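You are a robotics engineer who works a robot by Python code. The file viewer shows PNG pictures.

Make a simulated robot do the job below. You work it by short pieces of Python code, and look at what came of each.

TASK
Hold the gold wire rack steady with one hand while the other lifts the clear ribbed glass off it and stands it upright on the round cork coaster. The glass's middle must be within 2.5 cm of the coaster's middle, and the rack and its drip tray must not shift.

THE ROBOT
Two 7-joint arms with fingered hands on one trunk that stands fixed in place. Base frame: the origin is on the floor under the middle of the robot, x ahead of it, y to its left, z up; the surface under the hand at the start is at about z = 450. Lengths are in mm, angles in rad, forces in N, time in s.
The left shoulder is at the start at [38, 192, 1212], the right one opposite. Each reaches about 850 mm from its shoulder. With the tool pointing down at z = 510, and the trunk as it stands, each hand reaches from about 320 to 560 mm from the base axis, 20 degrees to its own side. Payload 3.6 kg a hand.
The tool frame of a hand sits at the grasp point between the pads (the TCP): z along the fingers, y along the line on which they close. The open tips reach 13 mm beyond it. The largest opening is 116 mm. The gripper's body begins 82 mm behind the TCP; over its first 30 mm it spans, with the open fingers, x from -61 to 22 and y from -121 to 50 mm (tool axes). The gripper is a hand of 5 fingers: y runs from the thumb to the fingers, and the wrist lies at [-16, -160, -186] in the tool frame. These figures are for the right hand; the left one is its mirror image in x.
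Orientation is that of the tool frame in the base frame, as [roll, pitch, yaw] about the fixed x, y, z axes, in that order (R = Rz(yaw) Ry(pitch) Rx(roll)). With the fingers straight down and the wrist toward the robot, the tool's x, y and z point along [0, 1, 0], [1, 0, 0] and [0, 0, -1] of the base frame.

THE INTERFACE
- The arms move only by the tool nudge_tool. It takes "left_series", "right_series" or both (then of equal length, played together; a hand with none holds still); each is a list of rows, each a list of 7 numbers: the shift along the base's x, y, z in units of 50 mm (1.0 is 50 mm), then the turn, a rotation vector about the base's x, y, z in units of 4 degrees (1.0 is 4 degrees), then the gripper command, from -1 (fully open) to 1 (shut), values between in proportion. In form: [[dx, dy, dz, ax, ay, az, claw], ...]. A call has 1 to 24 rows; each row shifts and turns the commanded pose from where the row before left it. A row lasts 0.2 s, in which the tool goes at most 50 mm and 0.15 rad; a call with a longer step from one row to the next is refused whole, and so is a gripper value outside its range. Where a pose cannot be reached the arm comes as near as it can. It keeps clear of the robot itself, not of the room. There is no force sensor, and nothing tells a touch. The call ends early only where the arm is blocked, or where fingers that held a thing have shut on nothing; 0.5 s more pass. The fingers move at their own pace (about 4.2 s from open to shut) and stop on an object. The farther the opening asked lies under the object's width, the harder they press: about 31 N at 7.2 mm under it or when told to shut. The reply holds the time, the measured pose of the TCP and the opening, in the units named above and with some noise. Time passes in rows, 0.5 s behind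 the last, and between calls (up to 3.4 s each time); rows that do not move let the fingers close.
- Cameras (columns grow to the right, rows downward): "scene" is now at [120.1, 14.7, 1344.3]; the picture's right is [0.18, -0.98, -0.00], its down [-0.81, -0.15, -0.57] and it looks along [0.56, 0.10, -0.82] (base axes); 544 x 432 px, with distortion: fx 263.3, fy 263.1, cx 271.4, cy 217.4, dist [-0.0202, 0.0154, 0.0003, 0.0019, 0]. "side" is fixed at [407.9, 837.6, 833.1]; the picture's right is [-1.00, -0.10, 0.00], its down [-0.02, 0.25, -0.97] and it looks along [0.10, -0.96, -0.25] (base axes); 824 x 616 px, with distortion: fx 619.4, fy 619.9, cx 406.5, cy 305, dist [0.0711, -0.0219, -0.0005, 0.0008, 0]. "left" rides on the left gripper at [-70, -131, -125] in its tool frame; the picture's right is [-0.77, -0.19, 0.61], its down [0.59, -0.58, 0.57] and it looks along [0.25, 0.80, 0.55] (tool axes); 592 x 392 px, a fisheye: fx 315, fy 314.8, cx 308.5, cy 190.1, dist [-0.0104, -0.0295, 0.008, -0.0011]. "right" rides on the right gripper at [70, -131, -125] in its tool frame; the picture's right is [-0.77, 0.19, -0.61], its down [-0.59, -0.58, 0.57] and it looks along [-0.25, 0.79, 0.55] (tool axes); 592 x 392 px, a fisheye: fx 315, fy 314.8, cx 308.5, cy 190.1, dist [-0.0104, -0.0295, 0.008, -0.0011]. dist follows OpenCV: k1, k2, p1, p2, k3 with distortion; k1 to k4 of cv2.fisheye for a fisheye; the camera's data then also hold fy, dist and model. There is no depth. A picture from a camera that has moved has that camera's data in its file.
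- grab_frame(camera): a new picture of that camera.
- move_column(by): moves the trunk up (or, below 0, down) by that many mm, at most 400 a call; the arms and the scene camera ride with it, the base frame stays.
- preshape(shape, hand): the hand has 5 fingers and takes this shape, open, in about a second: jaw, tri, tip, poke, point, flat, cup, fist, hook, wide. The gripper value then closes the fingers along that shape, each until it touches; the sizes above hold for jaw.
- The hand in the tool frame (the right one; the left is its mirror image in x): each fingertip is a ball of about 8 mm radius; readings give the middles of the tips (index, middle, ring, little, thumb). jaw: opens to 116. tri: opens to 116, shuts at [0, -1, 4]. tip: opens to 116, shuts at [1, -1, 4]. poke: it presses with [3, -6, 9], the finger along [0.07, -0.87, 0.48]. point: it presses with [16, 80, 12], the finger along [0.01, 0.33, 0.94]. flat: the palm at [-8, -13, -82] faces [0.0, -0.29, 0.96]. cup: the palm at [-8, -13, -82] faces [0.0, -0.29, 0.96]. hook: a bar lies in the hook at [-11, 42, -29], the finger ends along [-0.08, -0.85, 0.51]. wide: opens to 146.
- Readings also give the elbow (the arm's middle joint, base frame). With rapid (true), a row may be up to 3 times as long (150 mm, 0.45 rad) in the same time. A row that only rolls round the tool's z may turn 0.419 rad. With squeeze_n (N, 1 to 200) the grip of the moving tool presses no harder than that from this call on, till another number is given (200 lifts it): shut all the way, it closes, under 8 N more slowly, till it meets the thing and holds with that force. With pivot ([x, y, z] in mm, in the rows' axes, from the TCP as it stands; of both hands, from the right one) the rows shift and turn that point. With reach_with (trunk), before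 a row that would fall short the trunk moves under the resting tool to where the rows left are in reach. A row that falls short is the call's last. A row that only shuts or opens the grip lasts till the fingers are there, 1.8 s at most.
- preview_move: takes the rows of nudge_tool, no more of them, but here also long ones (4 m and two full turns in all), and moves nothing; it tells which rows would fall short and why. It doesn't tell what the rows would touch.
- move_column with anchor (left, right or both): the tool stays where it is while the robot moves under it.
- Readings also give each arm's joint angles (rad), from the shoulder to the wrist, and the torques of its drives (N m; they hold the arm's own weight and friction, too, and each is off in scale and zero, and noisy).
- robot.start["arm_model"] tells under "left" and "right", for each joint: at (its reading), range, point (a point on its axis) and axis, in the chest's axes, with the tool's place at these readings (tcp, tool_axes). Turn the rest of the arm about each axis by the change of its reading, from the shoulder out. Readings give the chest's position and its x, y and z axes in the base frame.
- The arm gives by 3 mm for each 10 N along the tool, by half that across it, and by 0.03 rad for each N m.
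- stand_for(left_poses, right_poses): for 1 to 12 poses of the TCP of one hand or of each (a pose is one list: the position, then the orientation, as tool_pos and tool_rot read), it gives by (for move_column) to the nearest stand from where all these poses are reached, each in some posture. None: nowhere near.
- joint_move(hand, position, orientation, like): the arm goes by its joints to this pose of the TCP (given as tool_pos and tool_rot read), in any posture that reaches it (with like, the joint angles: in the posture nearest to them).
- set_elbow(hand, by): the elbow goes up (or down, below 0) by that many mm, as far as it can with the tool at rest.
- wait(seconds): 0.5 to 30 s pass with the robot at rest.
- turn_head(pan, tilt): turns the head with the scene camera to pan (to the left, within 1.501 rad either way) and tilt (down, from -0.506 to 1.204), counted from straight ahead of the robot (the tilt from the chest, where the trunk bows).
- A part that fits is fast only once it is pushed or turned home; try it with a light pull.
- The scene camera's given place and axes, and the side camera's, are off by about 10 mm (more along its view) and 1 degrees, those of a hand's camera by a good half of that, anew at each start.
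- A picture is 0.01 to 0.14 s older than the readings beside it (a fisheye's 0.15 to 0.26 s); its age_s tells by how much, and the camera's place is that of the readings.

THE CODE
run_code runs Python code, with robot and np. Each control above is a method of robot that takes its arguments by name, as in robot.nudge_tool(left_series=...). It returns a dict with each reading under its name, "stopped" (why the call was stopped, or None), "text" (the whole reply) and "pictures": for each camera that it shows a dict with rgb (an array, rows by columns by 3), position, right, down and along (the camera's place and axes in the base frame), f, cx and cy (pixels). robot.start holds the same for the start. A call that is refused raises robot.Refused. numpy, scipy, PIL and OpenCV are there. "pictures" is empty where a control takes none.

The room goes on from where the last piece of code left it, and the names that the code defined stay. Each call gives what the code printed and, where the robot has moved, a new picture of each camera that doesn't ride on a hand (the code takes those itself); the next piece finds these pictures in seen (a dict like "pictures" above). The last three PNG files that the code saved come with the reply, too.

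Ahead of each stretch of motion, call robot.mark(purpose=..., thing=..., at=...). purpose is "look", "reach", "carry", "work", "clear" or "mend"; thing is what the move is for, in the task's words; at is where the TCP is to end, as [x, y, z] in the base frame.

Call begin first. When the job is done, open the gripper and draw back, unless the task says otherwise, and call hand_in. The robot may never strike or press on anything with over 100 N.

Request:
begin()

```text
The code runs in /workdir/runs/start0.
time_s: 0.0
left_tool_pos: [376.5, 215.3, 864.5]
left_tool_rot: [-3.141, 0.0, 1.571]
left_grip_width: 115.9
left_shape: jaw
left_fingertips: [[-9.6, 65.6, 4.8], [10.8, 66.0, 5.4], [28.2, 65.7, 0.0], [44.1, 66.0, -20.1], [0.2, -67.4, 3.8]]
left_joint angles: [-0.264, 0.234, 0.0, 2.51, 0.162, -1.325, 0.138]
left_joint torques: [3.19, 2.75, 2.69, 9.94, -0.13, 1.17, 0.02]
left_elbow: [-39.3, 263.0, 918.6]
right_tool_pos: [442.6, -214.1, 875.4]
right_tool_rot: [3.141, -0.001, 1.571]
right_grip_width: 115.8
right_shape: jaw
right_fingertips: [[8.5, 66.1, 4.7], [-10.0, 66.6, 4.7], [-27.8, 66.0, -0.1], [-44.7, 65.5, -20.2], [-0.7, -66.8, 3.9]]
right_joint angles: [-0.005, 0.55, -0.141, 2.356, 0.211, -1.346, 0.483]
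right_joint torques: [5.51, 5.44, 4.46, 7.89, -0.42, 1.75, 0.03]
right_elbow: [52.1, -353.6, 943.1]
trunk travel left (down, up): [-405.0, 357.0]
chest position: [22.5, 0.5, 1211.9]
chest axes: [[0.9971, -0.0002, -0.076], [0.0002, 1.0, 0.0], [0.076, -0.0001, 0.9971]]
head pan, tilt: [0.185, 0.962]
at 0 s; pictures: scene, side
```

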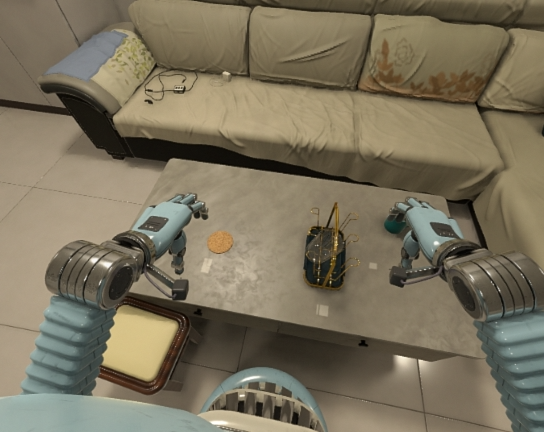

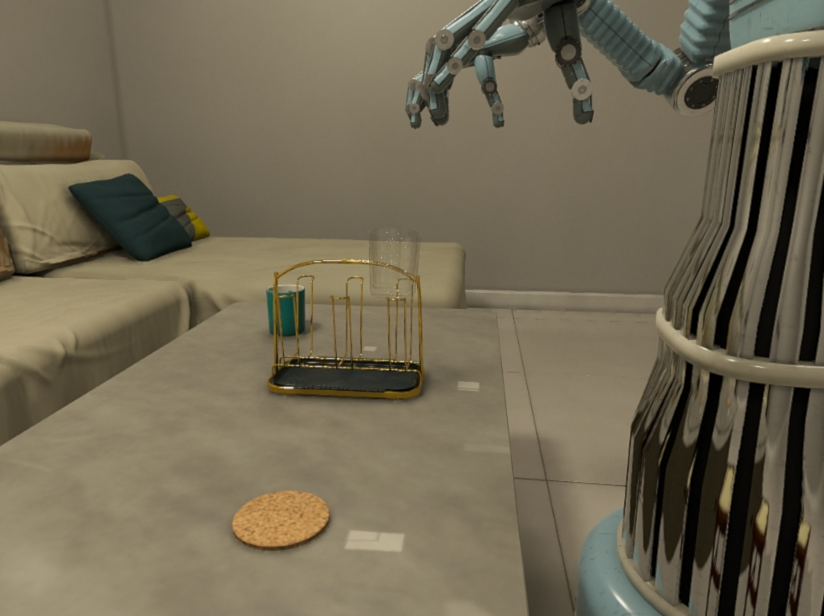

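```python
from PIL import Image
import cv2, json
print(robot.start.keys())
print(robot.start['text'])
print(robot.start['arm_model'])
P={}
for c in ['scene','side','left','right']:
    r=robot.grab_frame(camera=c)
    P[c]=r['pictures'][c]
    print(c,{k:v for k,v in P[c].items() if k!='rgb'})
def crop(p,box,s,name):
    im=Image.fromarray(p['rgb'] if isinstance(p,dict) else p).crop(box)
    im=im.resize((int(im.width*s),int(im.height*s)),Image.LANCZOS); im.save(name)
crop(P['scene'],(280,185,400,310),8,'a.png')
crop(P['side'],(250,205,450,415),5,'b.png')
Image.fromarray(np.vstack([P['left']['rgb'],P['right']['rgb']])).resize((888,1176),Image.LANCZOS).save('c.png')
```

```text
dict_keys(['stopped', 'text', 'time_s', 'left_tool_pos', 'left_tool_rot', 'left_grip_width', 'left_shape', 'left_fingertips', 'left_joint angles', 'left_joint torques', 'left_elbow', 'right_tool_pos', 'right_tool_rot', 'right_grip_width', 'right_shape', 'right_fingertips', 'right_joint angles', 'right_joint torques', 'right_elbow', 'trunk travel left (down, up)', 'chest position', 'chest axes', 'head pan, tilt', 'pictures', 'arm_model'])
time_s: 0.0
left_tool_pos: [376.5, 215.3, 864.5]
left_tool_rot: [-3.141, 0.0, 1.571]
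left_grip_width: 115.9
left_shape: jaw
left_fingertips: [[-9.6, 65.6, 4.8], [10.8, 66.0, 5.4], [28.2, 65.7, 0.0], [44.1, 66.0, -20.1], [0.2, -67.4, 3.8]]
left_joint angles: [-0.264, 0.234, 0.0, 2.51, 0.162, -1.325, 0.138]
left_joint torques: [3.19, 2.75, 2.69, 9.94, -0.13, 1.17, 0.02]
left_elbow: [-39.3, 263.0, 918.6]
right_tool_pos: [442.6, -214.1, 875.4]
right_tool_rot: [3.141, -0.001, 1.571]
right_grip_width: 115.8
right_shape: jaw
right_fingertips: [[8.5, 66.1, 4.7], [-10.0, 66.6, 4.7], [-27.8, 66.0, -0.1], [-44.7, 65.5, -20.2], [-0.7, -66.8, 3.9]]
right_joint angles: [-0.005, 0.55, -0.141, 2.356, 0.211, -1.346, 0.483]
right_joint torques: [5.51, 5.44, 4.46, 7.89, -0.42, 1.75, 0.03]
right_elbow: [52.1, -353.6, 943.1]
trunk travel left (down, up): [-405.0, 357.0]
chest position: [22.5, 0.5, 1211.9]
chest axes: [[0.9971, -0.0002, -0.076], [0.0002, 1.0, 0.0], [0.076, -0.0001, 0.9971]]
head pan, tilt: [0.185, 0.962]
{'left': {'at': [-0.26354, 0.23335, -0.00017, 2.50996, 0.16249, -1.32436, 0.13736], 'range': [[-1.15192, 2.96706], [-0.40143, 2.56563], [-2.56563, 2.56563], [0.03491, 2.51327], [-2.86234, 2.86234], [-2.00713, 2.00713], [-3.00197, 3.00197]], 'point': [[19.8, 124.6, 0.1], [14.6, 192.5, 0.8], [-9.8, 213.1, -87.2], [-38.4, 263.6, -299.8], [51.8, 257.0, -265.4], [204.5, 230.9, -145.6], [248.0, 230.9, -179.2]], 'axis': [[0.0, -0.9554, -0.2955], [0.9655, 0.077, -0.2488], [0.2598, -0.221, 0.94], [0.0172, -0.9722, -0.2333], [-0.7797, 0.133, -0.6118], [-0.0842, -0.9906, -0.108], [-0.7919, 0.0007, 0.6107]], 'slides': [False, False, False, False, False, False, False], 'tcp': [378.3, 214.6, -319.2], 'tool_axes': [[0.0006, 1.0, -0.0004], [0.9971, -0.0005, 0.076], [0.076, -0.0005, -0.9971]]}, 'right': {'at': [-0.00471, 0.54978, -0.14137, 2.3555, 0.21031, -1.34617, 0.48328],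 'range': [[-1.15192, 2.96706], [-0.40143, 2.56563], [-2.56563, 2.56563], [0.03491, 2.51327], [-2.86234, 2.86234], [-2.00713, 2.00713], [-3.00197, 3.00197]], 'point': [[19.8, -124.5, 0.1], [19.7, -192.6, 0.1], [19.3, -241.5, -79.7], [47.2, -352.1, -268.2], [132.3, -318.7, -236.9], [270.1, -229.9, -129.7], [313.7, -229.9, -163.4]], 'axis': [[-0.0001, -0.9553, 0.2956], [-1.0, 0.0014, 0.0043], [-0.0044, -0.5225, -0.8526], [0.142, -0.8443, 0.5167], [0.7036, 0.4533, 0.5473], [0.2843, -0.8854, 0.3678], [0.7916, 0.0004, -0.611]], 'slides': [False, False, False, False, False, False, False], 'tcp': [443.9, -213.6, -303.4], 'tool_axes': [[-0.0005, 1.0, 0.0], [0.9971, 0.0005, 0.0756], [0.0756, 0.0, -0.9971]]}}
scene {'position': array([ 120.1,   14.7, 1344.3]), 'right': array([ 1.832e-01, -9.831e-01, -1.000e-04]), 'down': array([-0.8068, -0.1503, -0.5714]), 'along': array([ 0.5617,  0.1047, -0.8207]), 'f': 263.3, 'cx': 271.4, 'cy': 217.4, 'fy': 263.1, 'dist': array([-0.0202,  0.0154,  0.0003,  0.0019,  0.    ]), 'model': 'radial', 'age_s': 0.049}
side {'position': array([407.9, 837.6, 833.1]), 'right': array([-0.9952, -0.0982,  0.    ]), 'down': array([-0.0246,  0.2488, -0.9682]), 'along': array([ 0.0951, -0.9636, -0.25  ]), 'f': 619.4, 'cx': 406.5, 'cy': 305.0, 'fy': 619.9, 'dist': array([ 0.0711, -0.0219, -0.0005,  0.0008,  0.    ]), 'model': 'radial', 'age_s': 0.026}
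left {'position': array([245.5, 145.3, 990.1]), 'right': array([-0.1877, -0.7694, -0.6106]), 'down': array([-0.5756,  0.5899, -0.5663]), 'along': array([ 0.7959,  0.2451, -0.5536]), 'f': 315.0, 'cx': 308.5, 'cy': 190.1, 'fy': 314.8, 'dist': array([-0.0104, -0.0295,  0.008 , -0.0011]), 'model': 'fisheye', 'age_s': 0.229}
right {'position': array([ 311.7, -143.2, 1000.8]), 'right': array([ 0.1878, -0.7692,  0.6108]), 'down': array([-0.5783, -0.5893, -0.5643]), 'along': array([ 0.794 , -0.2472, -0.5554]), 'f': 315.0, 'cx': 308.5, 'cy': 190.1, 'fy': 314.8, 'dist': array([-0.0104, -0.0295,  0.008 , -0.0011]), 'model': 'fisheye', 'age_s': 0.192}
at 0 s; pictures: a.png, b.png, c.png
```

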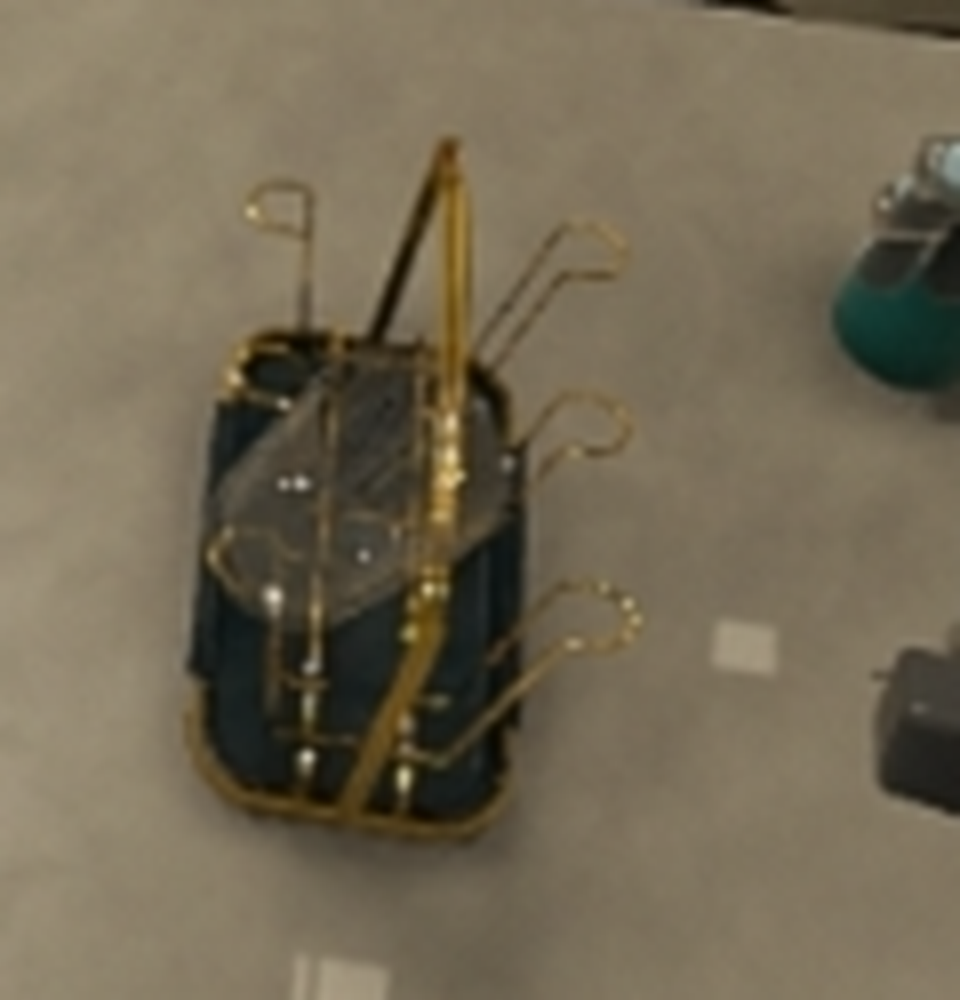

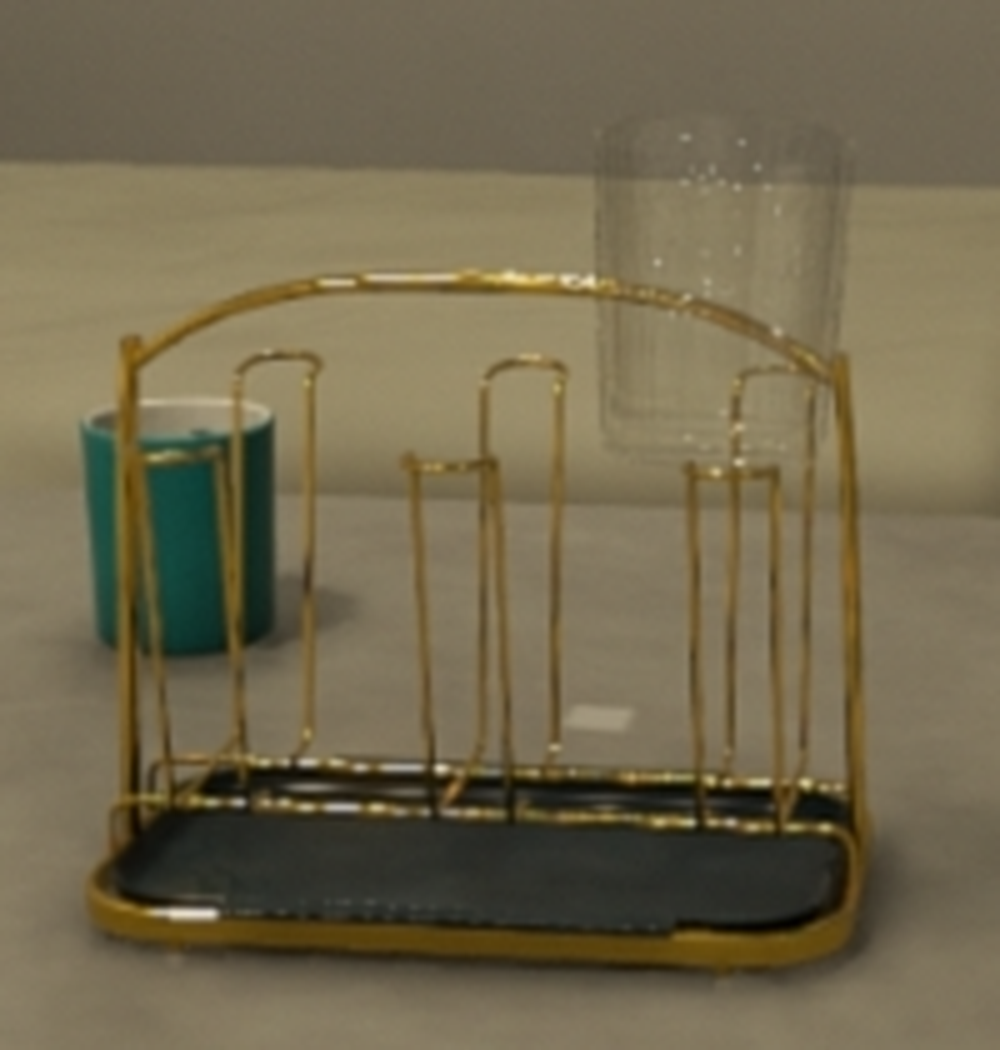

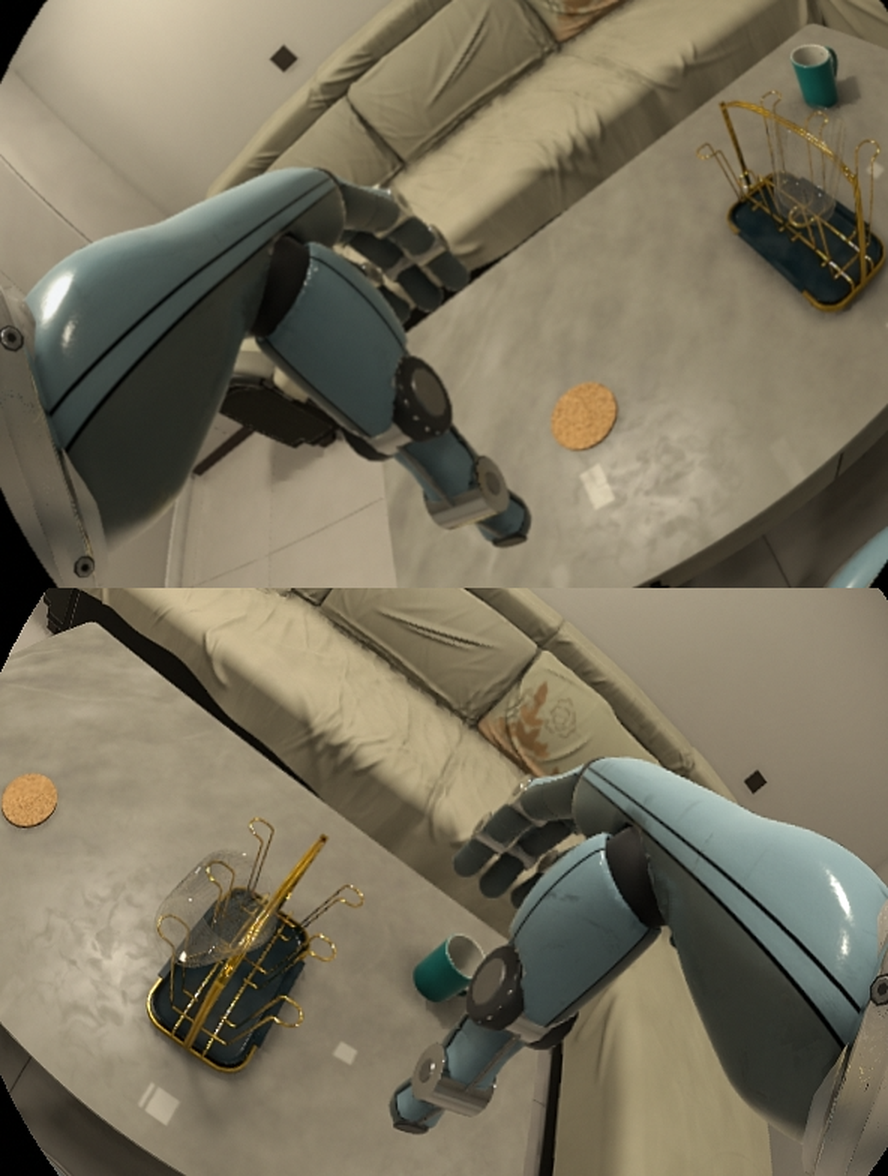

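```python
def avg(c,n=12):
    ims=[];p=None
    for i in range(n):
        p=robot.grab_frame(camera=c)['pictures'][c]; ims.append(p['rgb'].astype(float))
    p=dict(p); p['rgb']=np.clip(np.mean(ims,0)+.5,0,255).astype(np.uint8); p['flt']=np.mean(ims,0); return p
A={c:avg(c) for c in ['scene','side','left','right']}
crop(A['left'],(455,45,592,215),7,'a.png')
crop(A['right'],(85,140,255,330),6,'b.png')
crop(A['scene'],(295,195,370,295),11,'c.png')
```

```text
at 0 s; pictures: a.png, b.png, c.png
```

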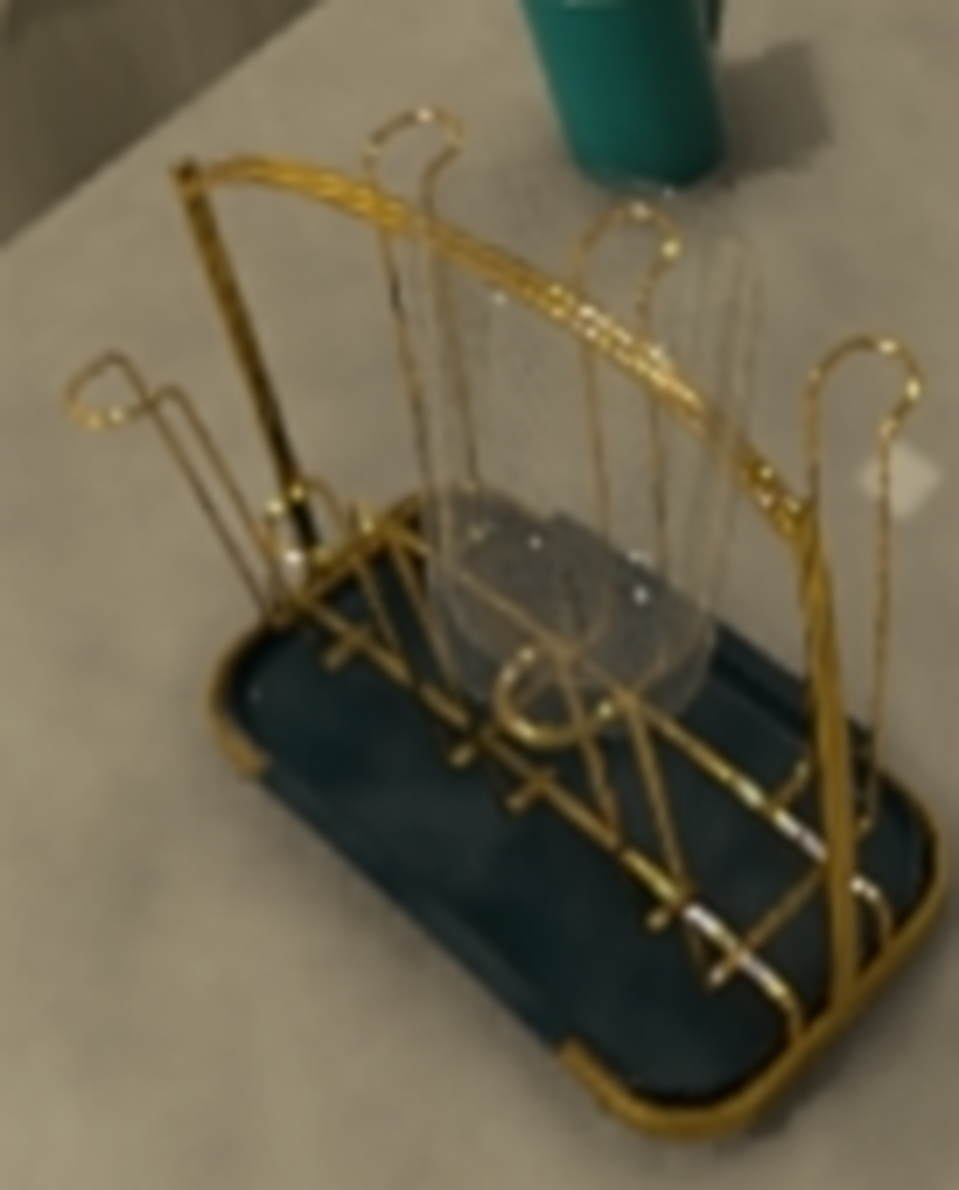

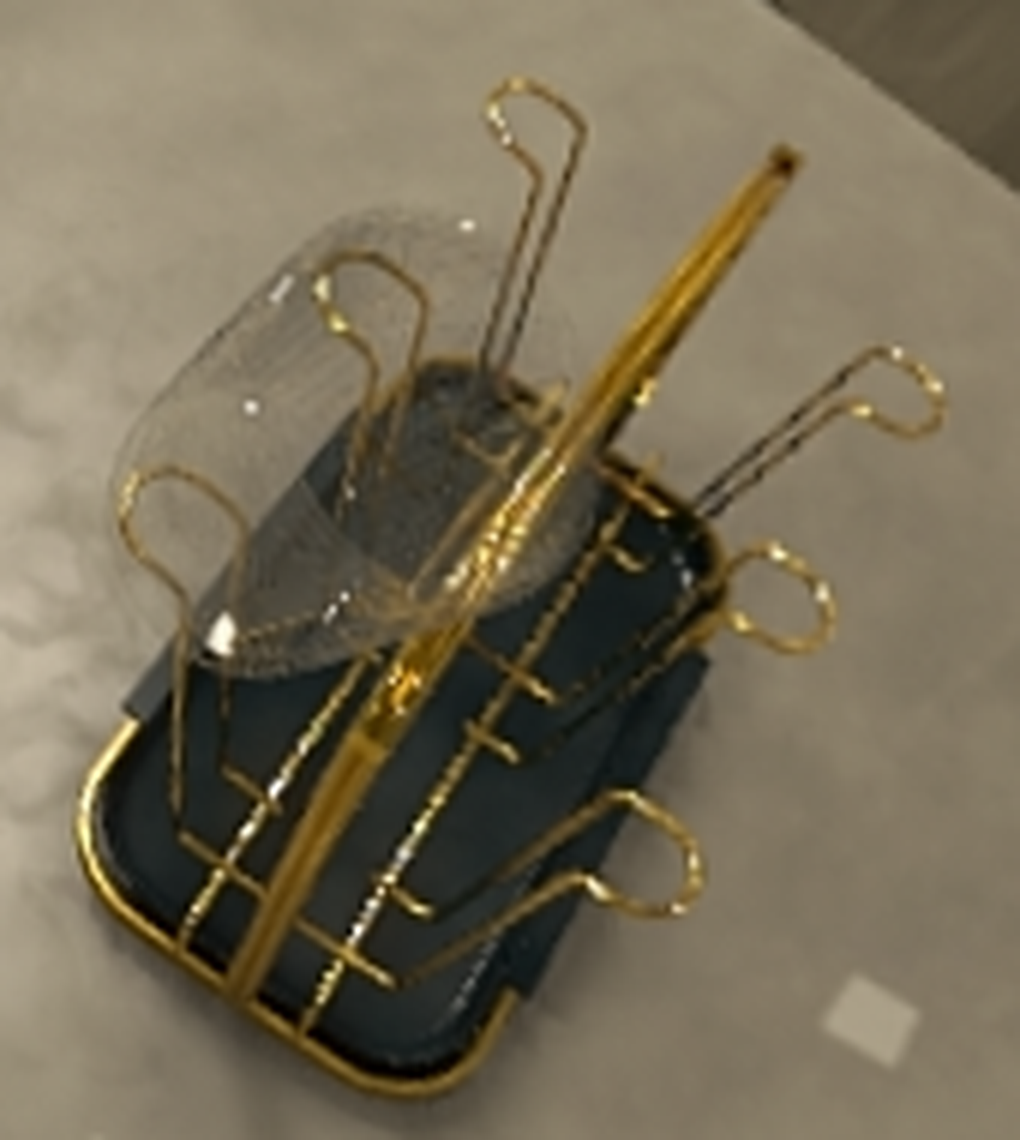

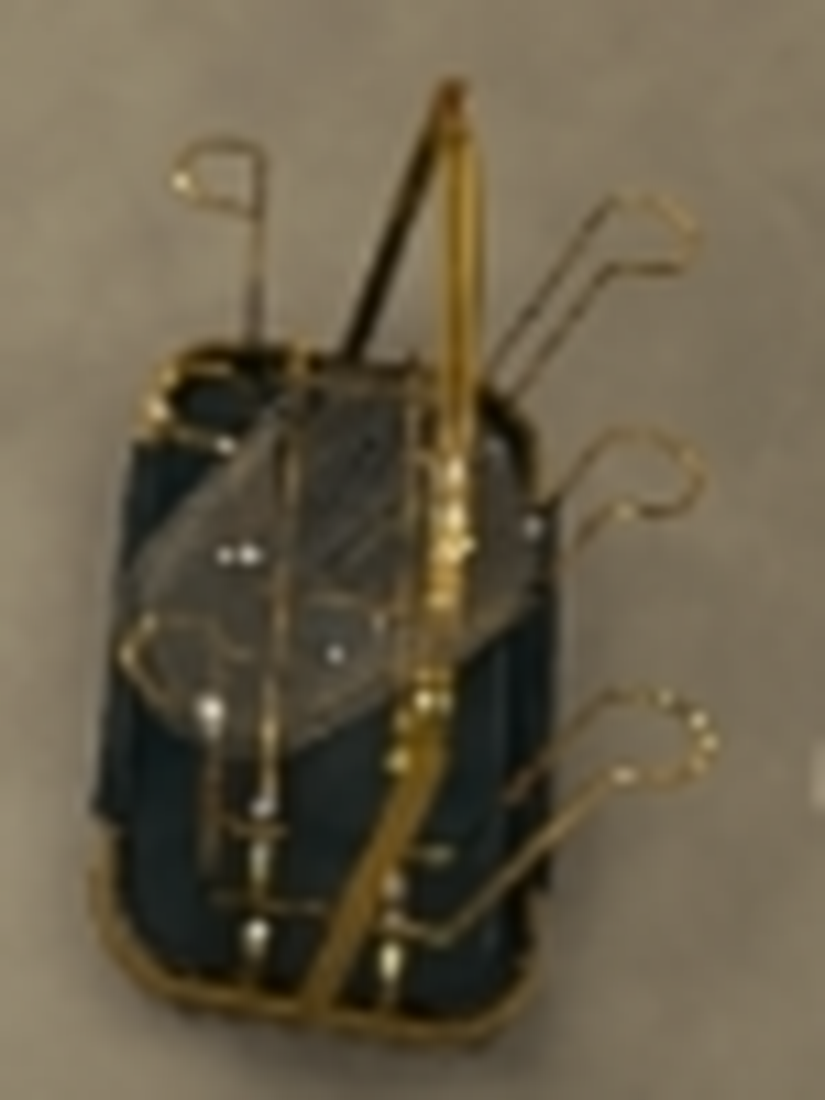

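```python
from scipy.spatial.transform import Rotation as Ro
from scipy.optimize import least_squares
def camR(p): 
    M=np.array([p['right'],p['down'],p['along']],float); U,S,Vt=np.linalg.svd(M); return U@Vt
def proj(p,X):
    X=np.atleast_2d(X); c=(X-p['position'])@camR(p).T
    d=p['dist']
    if p['model']=='fisheye':
        r=np.hypot(c[:,0],c[:,1]); th=np.arctan2(r,c[:,2]); td=th*(1+d[0]*th**2+d[1]*th**4+d[2]*th**6+d[3]*th**8)
        x=c[:,0]/np.maximum(r,1e-9)*td; y=c[:,1]/np.maximum(r,1e-9)*td
    else:
        a=c[:,0]/c[:,2]; b=c[:,1]/c[:,2]; r2=a*a+b*b; k=1+d[0]*r2+d[1]*r2**2+d[4]*r2**3
        x=a*k+2*d[2]*a*b+d[3]*(r2+2*a*a); y=b*k+d[2]*(r2+2*b*b)+2*d[3]*a*b
    return np.c_[p['f']*x+p['cx'],p['fy']*y+p['cy']]
def ray(p,uv):
    K=np.array([[p['f'],0,p['cx']],[0,p['fy'],p['cy']],[0,0,1.]]); u=np.array(uv,float).reshape(-1,1,2)
    n=(cv2.fisheye.undistortPoints(u,K,np.array(p['dist'],float)) if p['model']=='fisheye' else cv2.undistortPoints(u,K,np.array(p['dist'],float))).reshape(-1,2)
    d=np.c_[n,np.ones(len(n))]@camR(p); return d/np.linalg.norm(d,axis=1,keepdims=True)
def onz(p,uv,z):
    d=ray(p,uv); return p['position']+d*((z-p['position'][2])/d[:,2])[:,None]
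def tri(obs):
    M=np.zeros((3,3));b=np.zeros(3)
    for p,uv in obs:
        d=ray(p,uv)[0]; Q=np.eye(3)-np.outer(d,d); M+=Q; b+=Q@p['position']
    X=np.linalg.solve(M,b); return X,[np.round(proj(p,X)[0]-uv,1) for p,uv in obs]
def un(box,s,u,v): return np.array([box[0]+u/s-.5,box[1]+v/s-.5])
def coaster(p):
    h=cv2.cvtColor(p['rgb'],cv2.COLOR_RGB2HSV)
    m=((h[...,0]>8)&(h[...,0]<19)&(h[...,1]>110)&(h[...,2]>120)).astype(np.uint8)
    m=cv2.morphologyEx(m,cv2.MORPH_CLOSE,np.ones((3,3)))
    m=cv2.morphologyEx(m,cv2.MORPH_OPEN,np.ones((3,3)))
    cs,_=cv2.findContours(m,cv2.RETR_EXTERNAL,cv2.CHAIN_APPROX_NONE)
    cs=[c for c in cs if len(c)>30]
    return cs
for c in A:
    for k in coaster(A[c]):
        e=cv2.fitEllipse(k); W=onz(A[c],k[:,0,:],455); e2=cv2.fitEllipse(W[:,:2].astype(np.float32))
        print(c,np.round(e[0],1),np.round(e[1],1),np.round(e2[0],1),np.round(e2[1],1))
print(tri([(A['side'],un((250,205),5,131,338)),(A['scene'],un((295,195),11,452,88)),(A['left'],un((455,45),7,185,167)),(A['right'],un((85,140),6,785,160))]))
def enh(p,box,s,name,g=3,sig=8):
    f=p['flt'] if 'flt' in p else p['rgb'].astype(float)
    b=cv2.GaussianBlur(f,(0,0),sig); o=np.clip(b+g*(f-b),0,255).astype(np.uint8); crop(o,box,s,name)
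enh(A['side'],(350,215,440,315),11,'a.png',3,4)
enh(A['left'],(500,55,585,165),10,'b.png',3,4)
enh(A['right'],(95,160,200,265),10,'c.png',3,4)
```

```text
scene [219.8 241.8] [21.1 25. ] [580.3 304.1] [94.6 96.3]
side [280.1 518.3] [53.5 97.8] [595.9 273.9] [97.9 99. ]
left [388.9 277.1] [38.1 47.9] [597.7 273.3] [97.1 97.4]
left [378.8  17.4] [11.1 17.1] [1931.6 -345.3] [ 98.  220.9]
right [ 18.8 140.9] [32.2 38. ] [596.8 275.8] [94.7 98.2]
right [328.9  94. ] [12.  13.7] [1924.4 -326.5] [ 71.1 215.3]
right [353.5  85.7] [11.9 15.5] [2411.4 -465.6] [ 98.2 362.6]
(array([ 712.74010161, -115.09544666,  638.33109315]), [array([-0.1, -2. ]), array([ 5. , -1.3]), array([-0.4,  4.5]), array([-6., -2.])])
at 0 s; pictures: a.png, b.png, c.png
```

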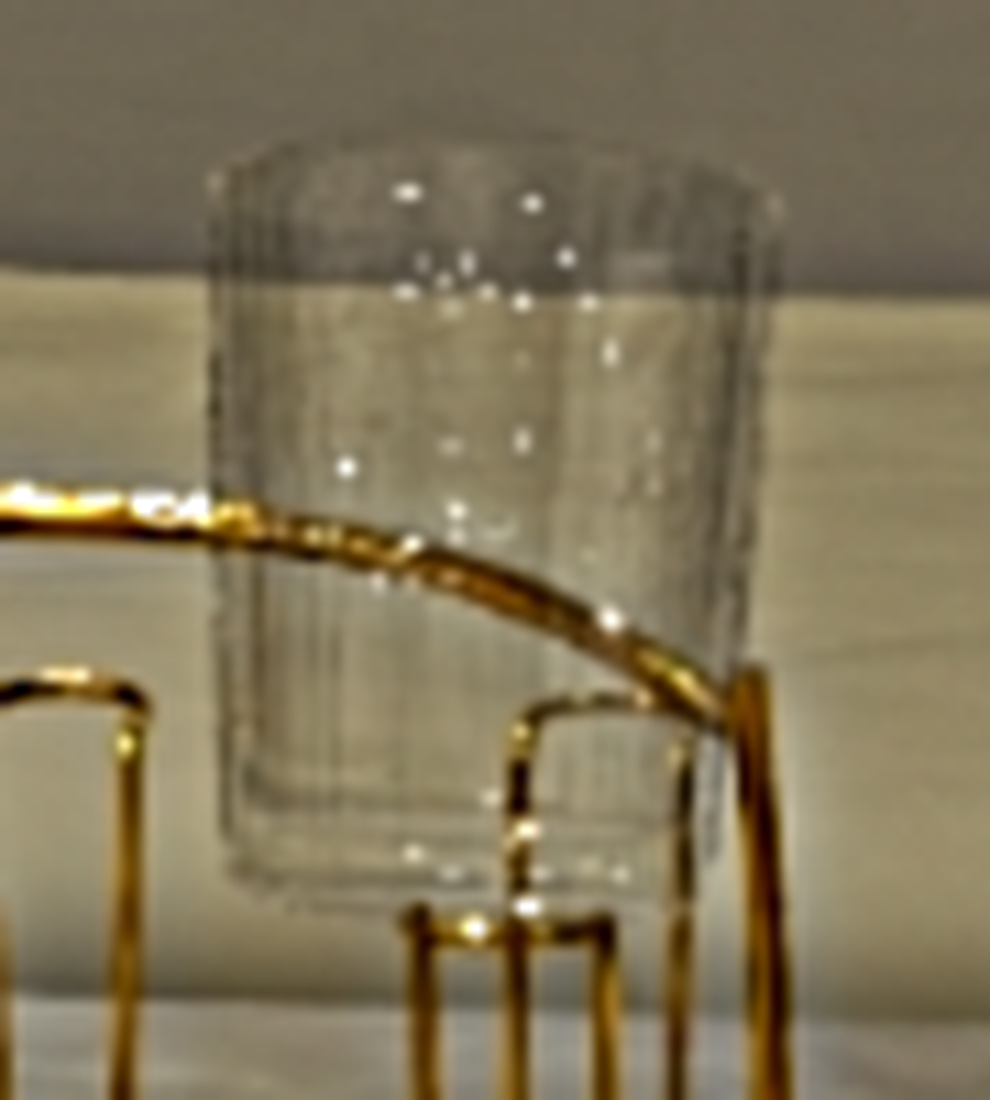

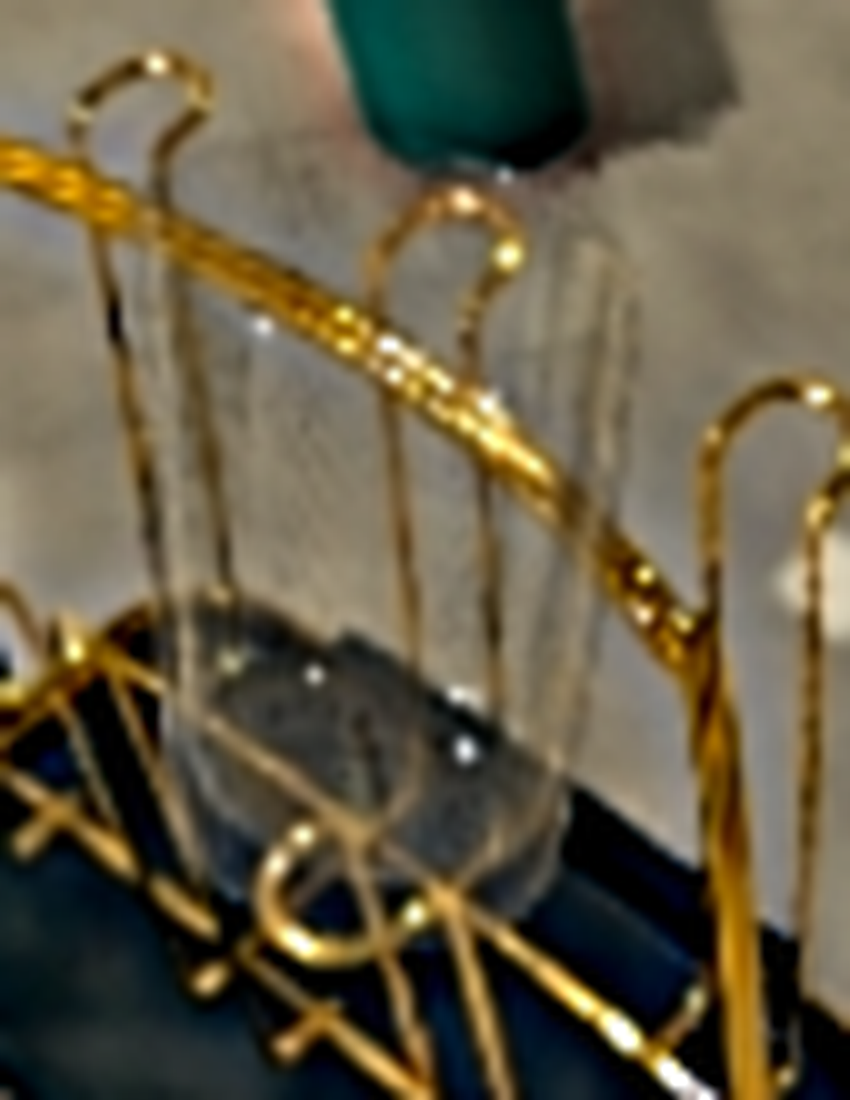

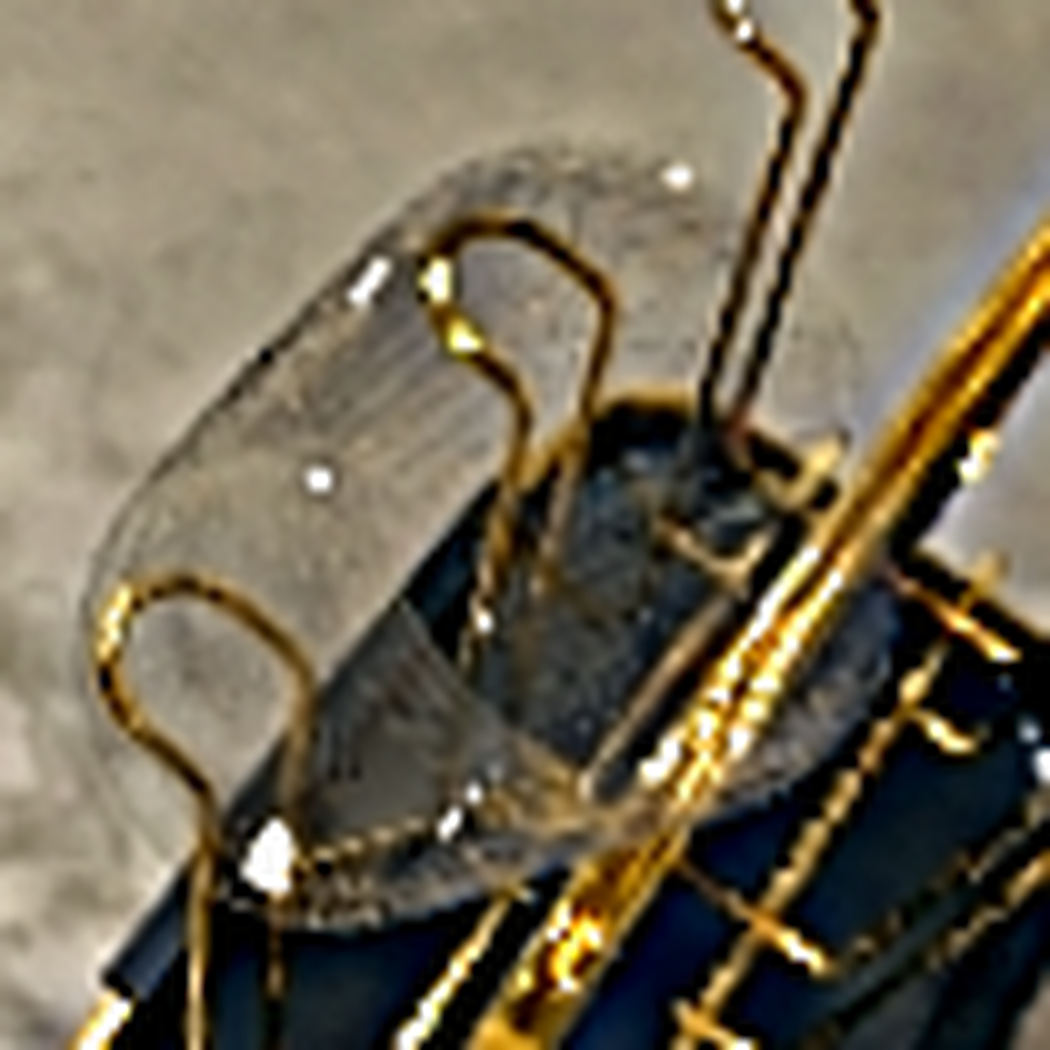

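```python
crop(A['scene'],(120,140,480,370),4,'a.png')
crop(A['left'],(250,0,592,392),3.5,'b.png')
crop(A['right'],(0,0,400,392),3.5,'c.png')
```

```text
at 0 s; pictures: a.png, b.png, c.png
```

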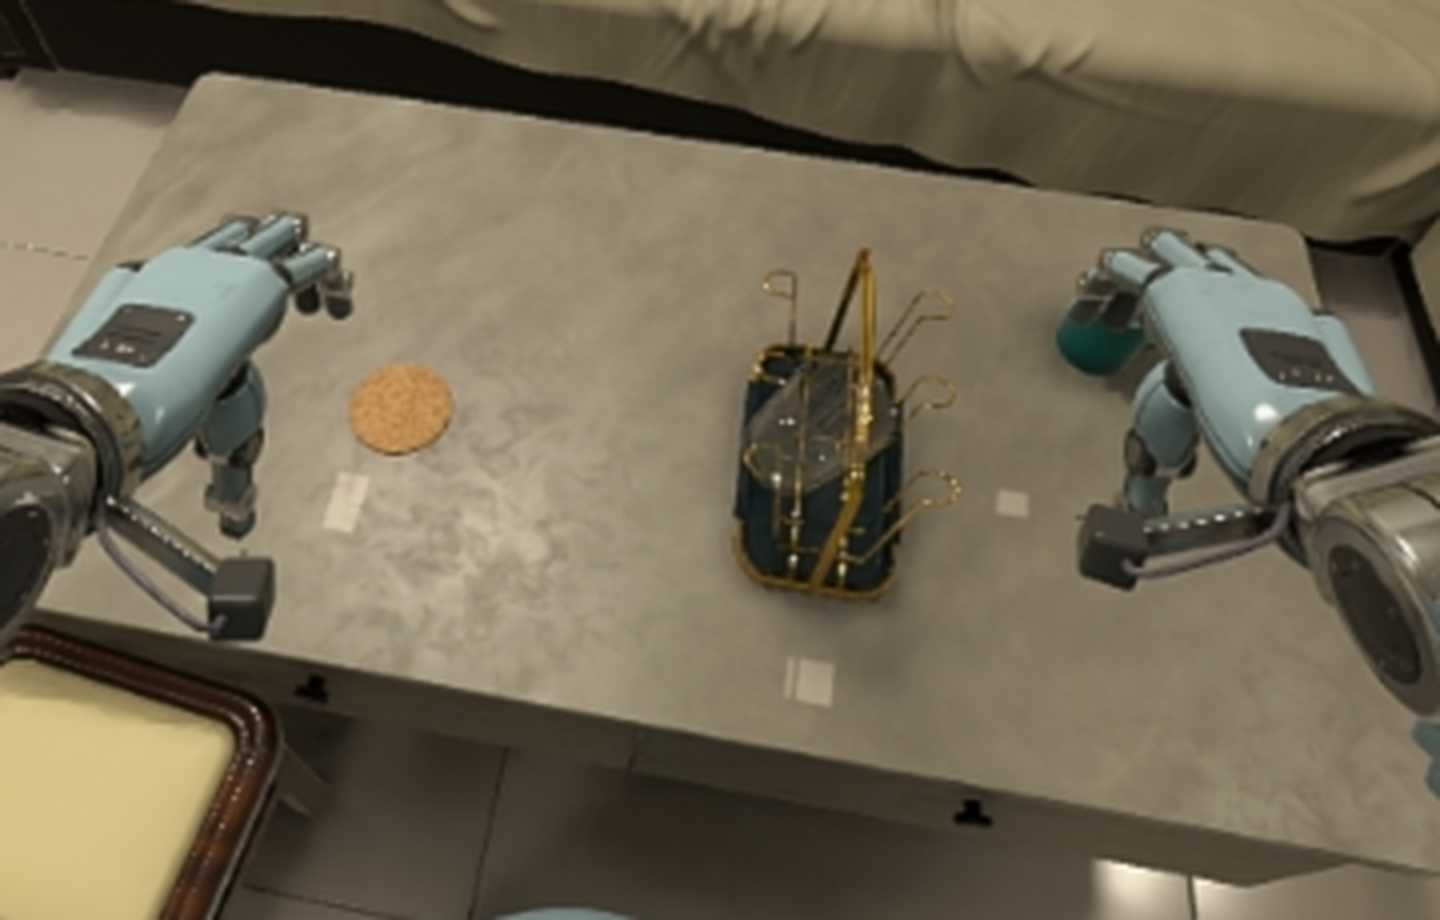

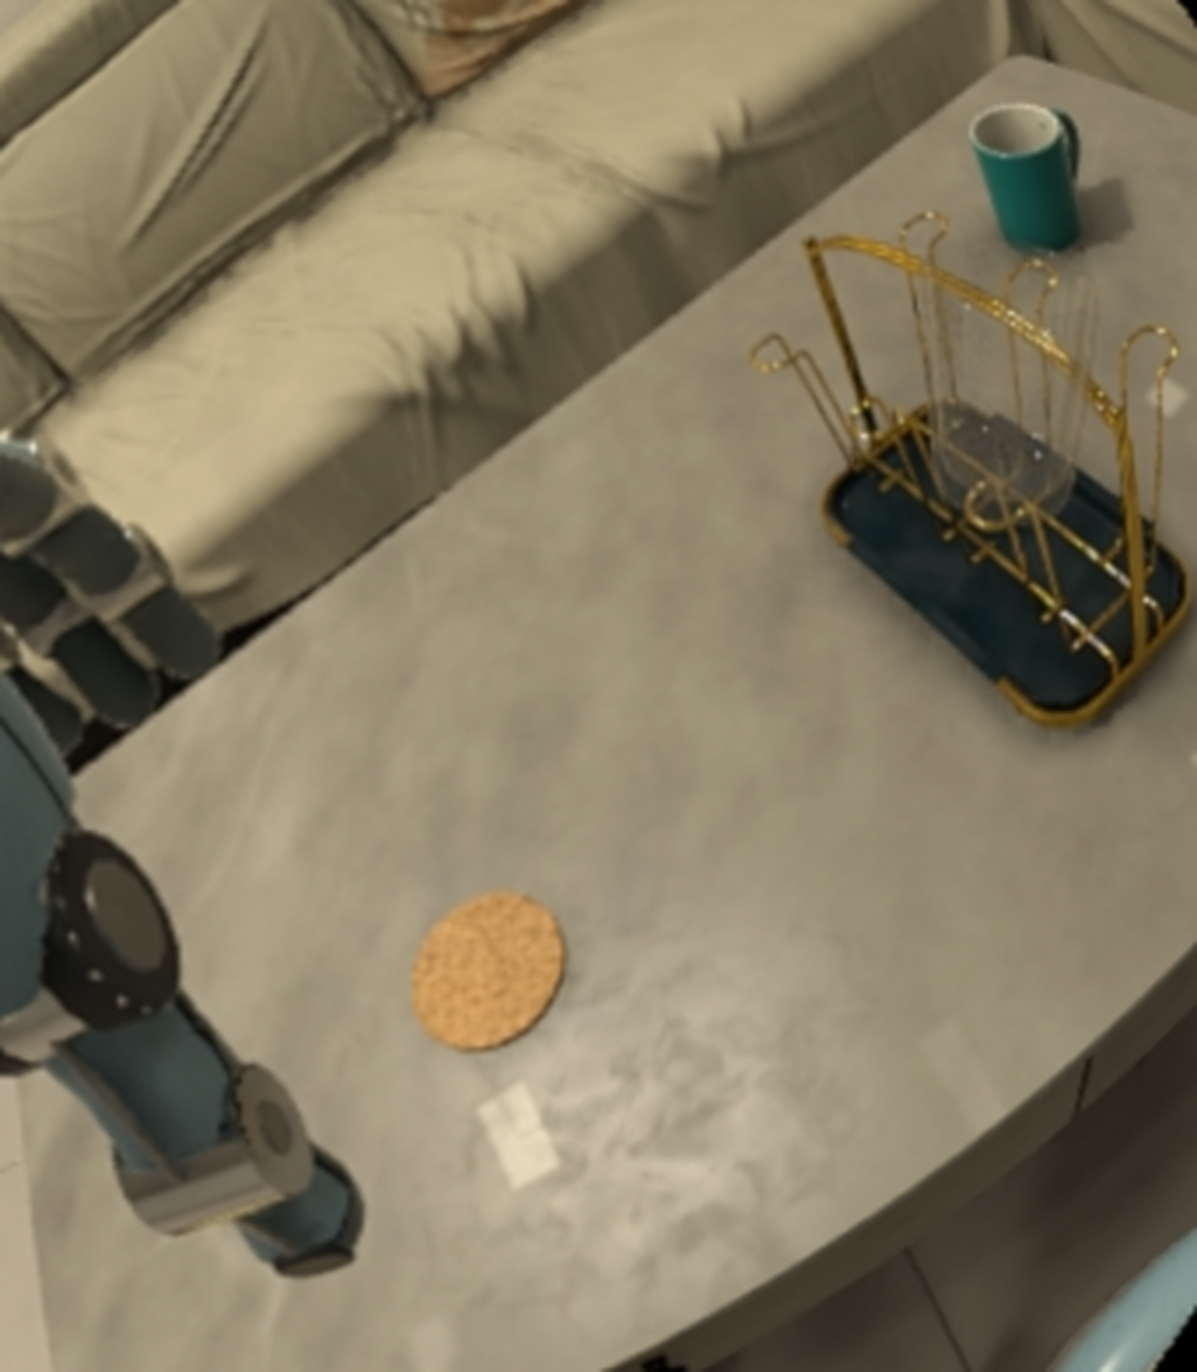

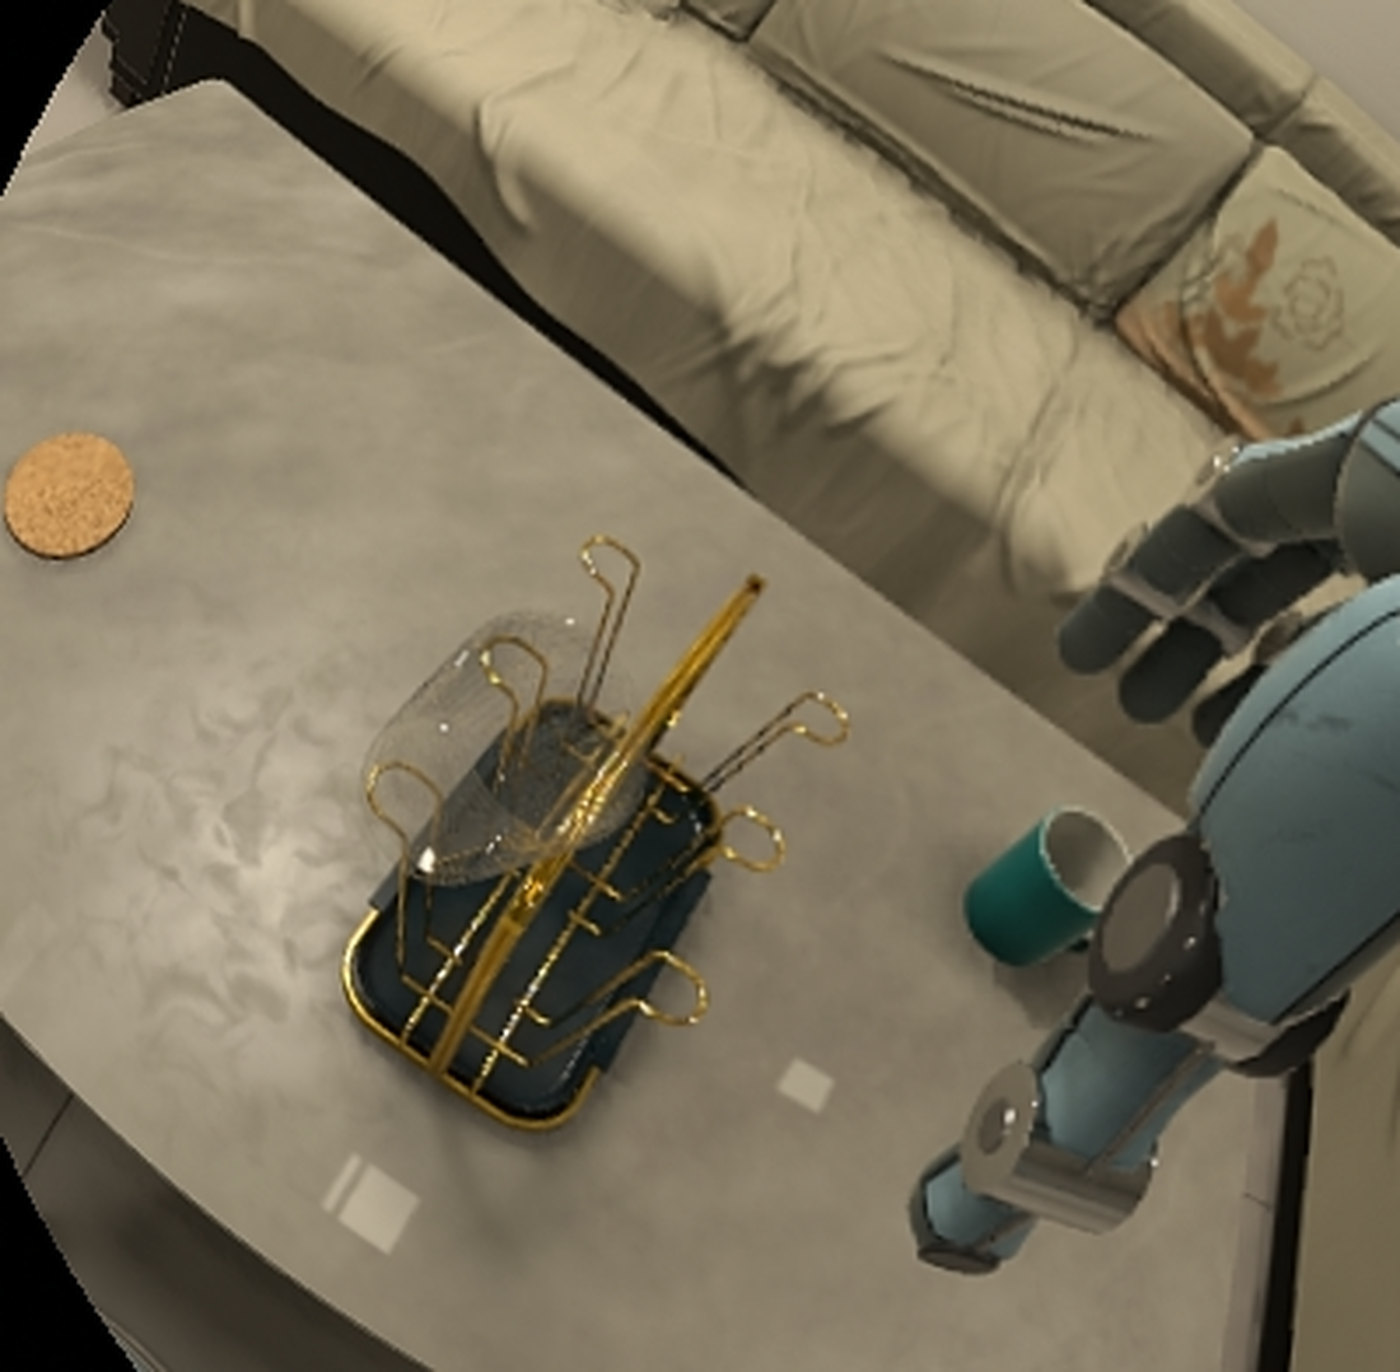

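```python
crop(A['side'],(190,240,540,570),4,'a.png')
crop(A['side'],(390,0,630,150),6,'b.png')
```

```text
at 0 s; pictures: a.png, b.png
```

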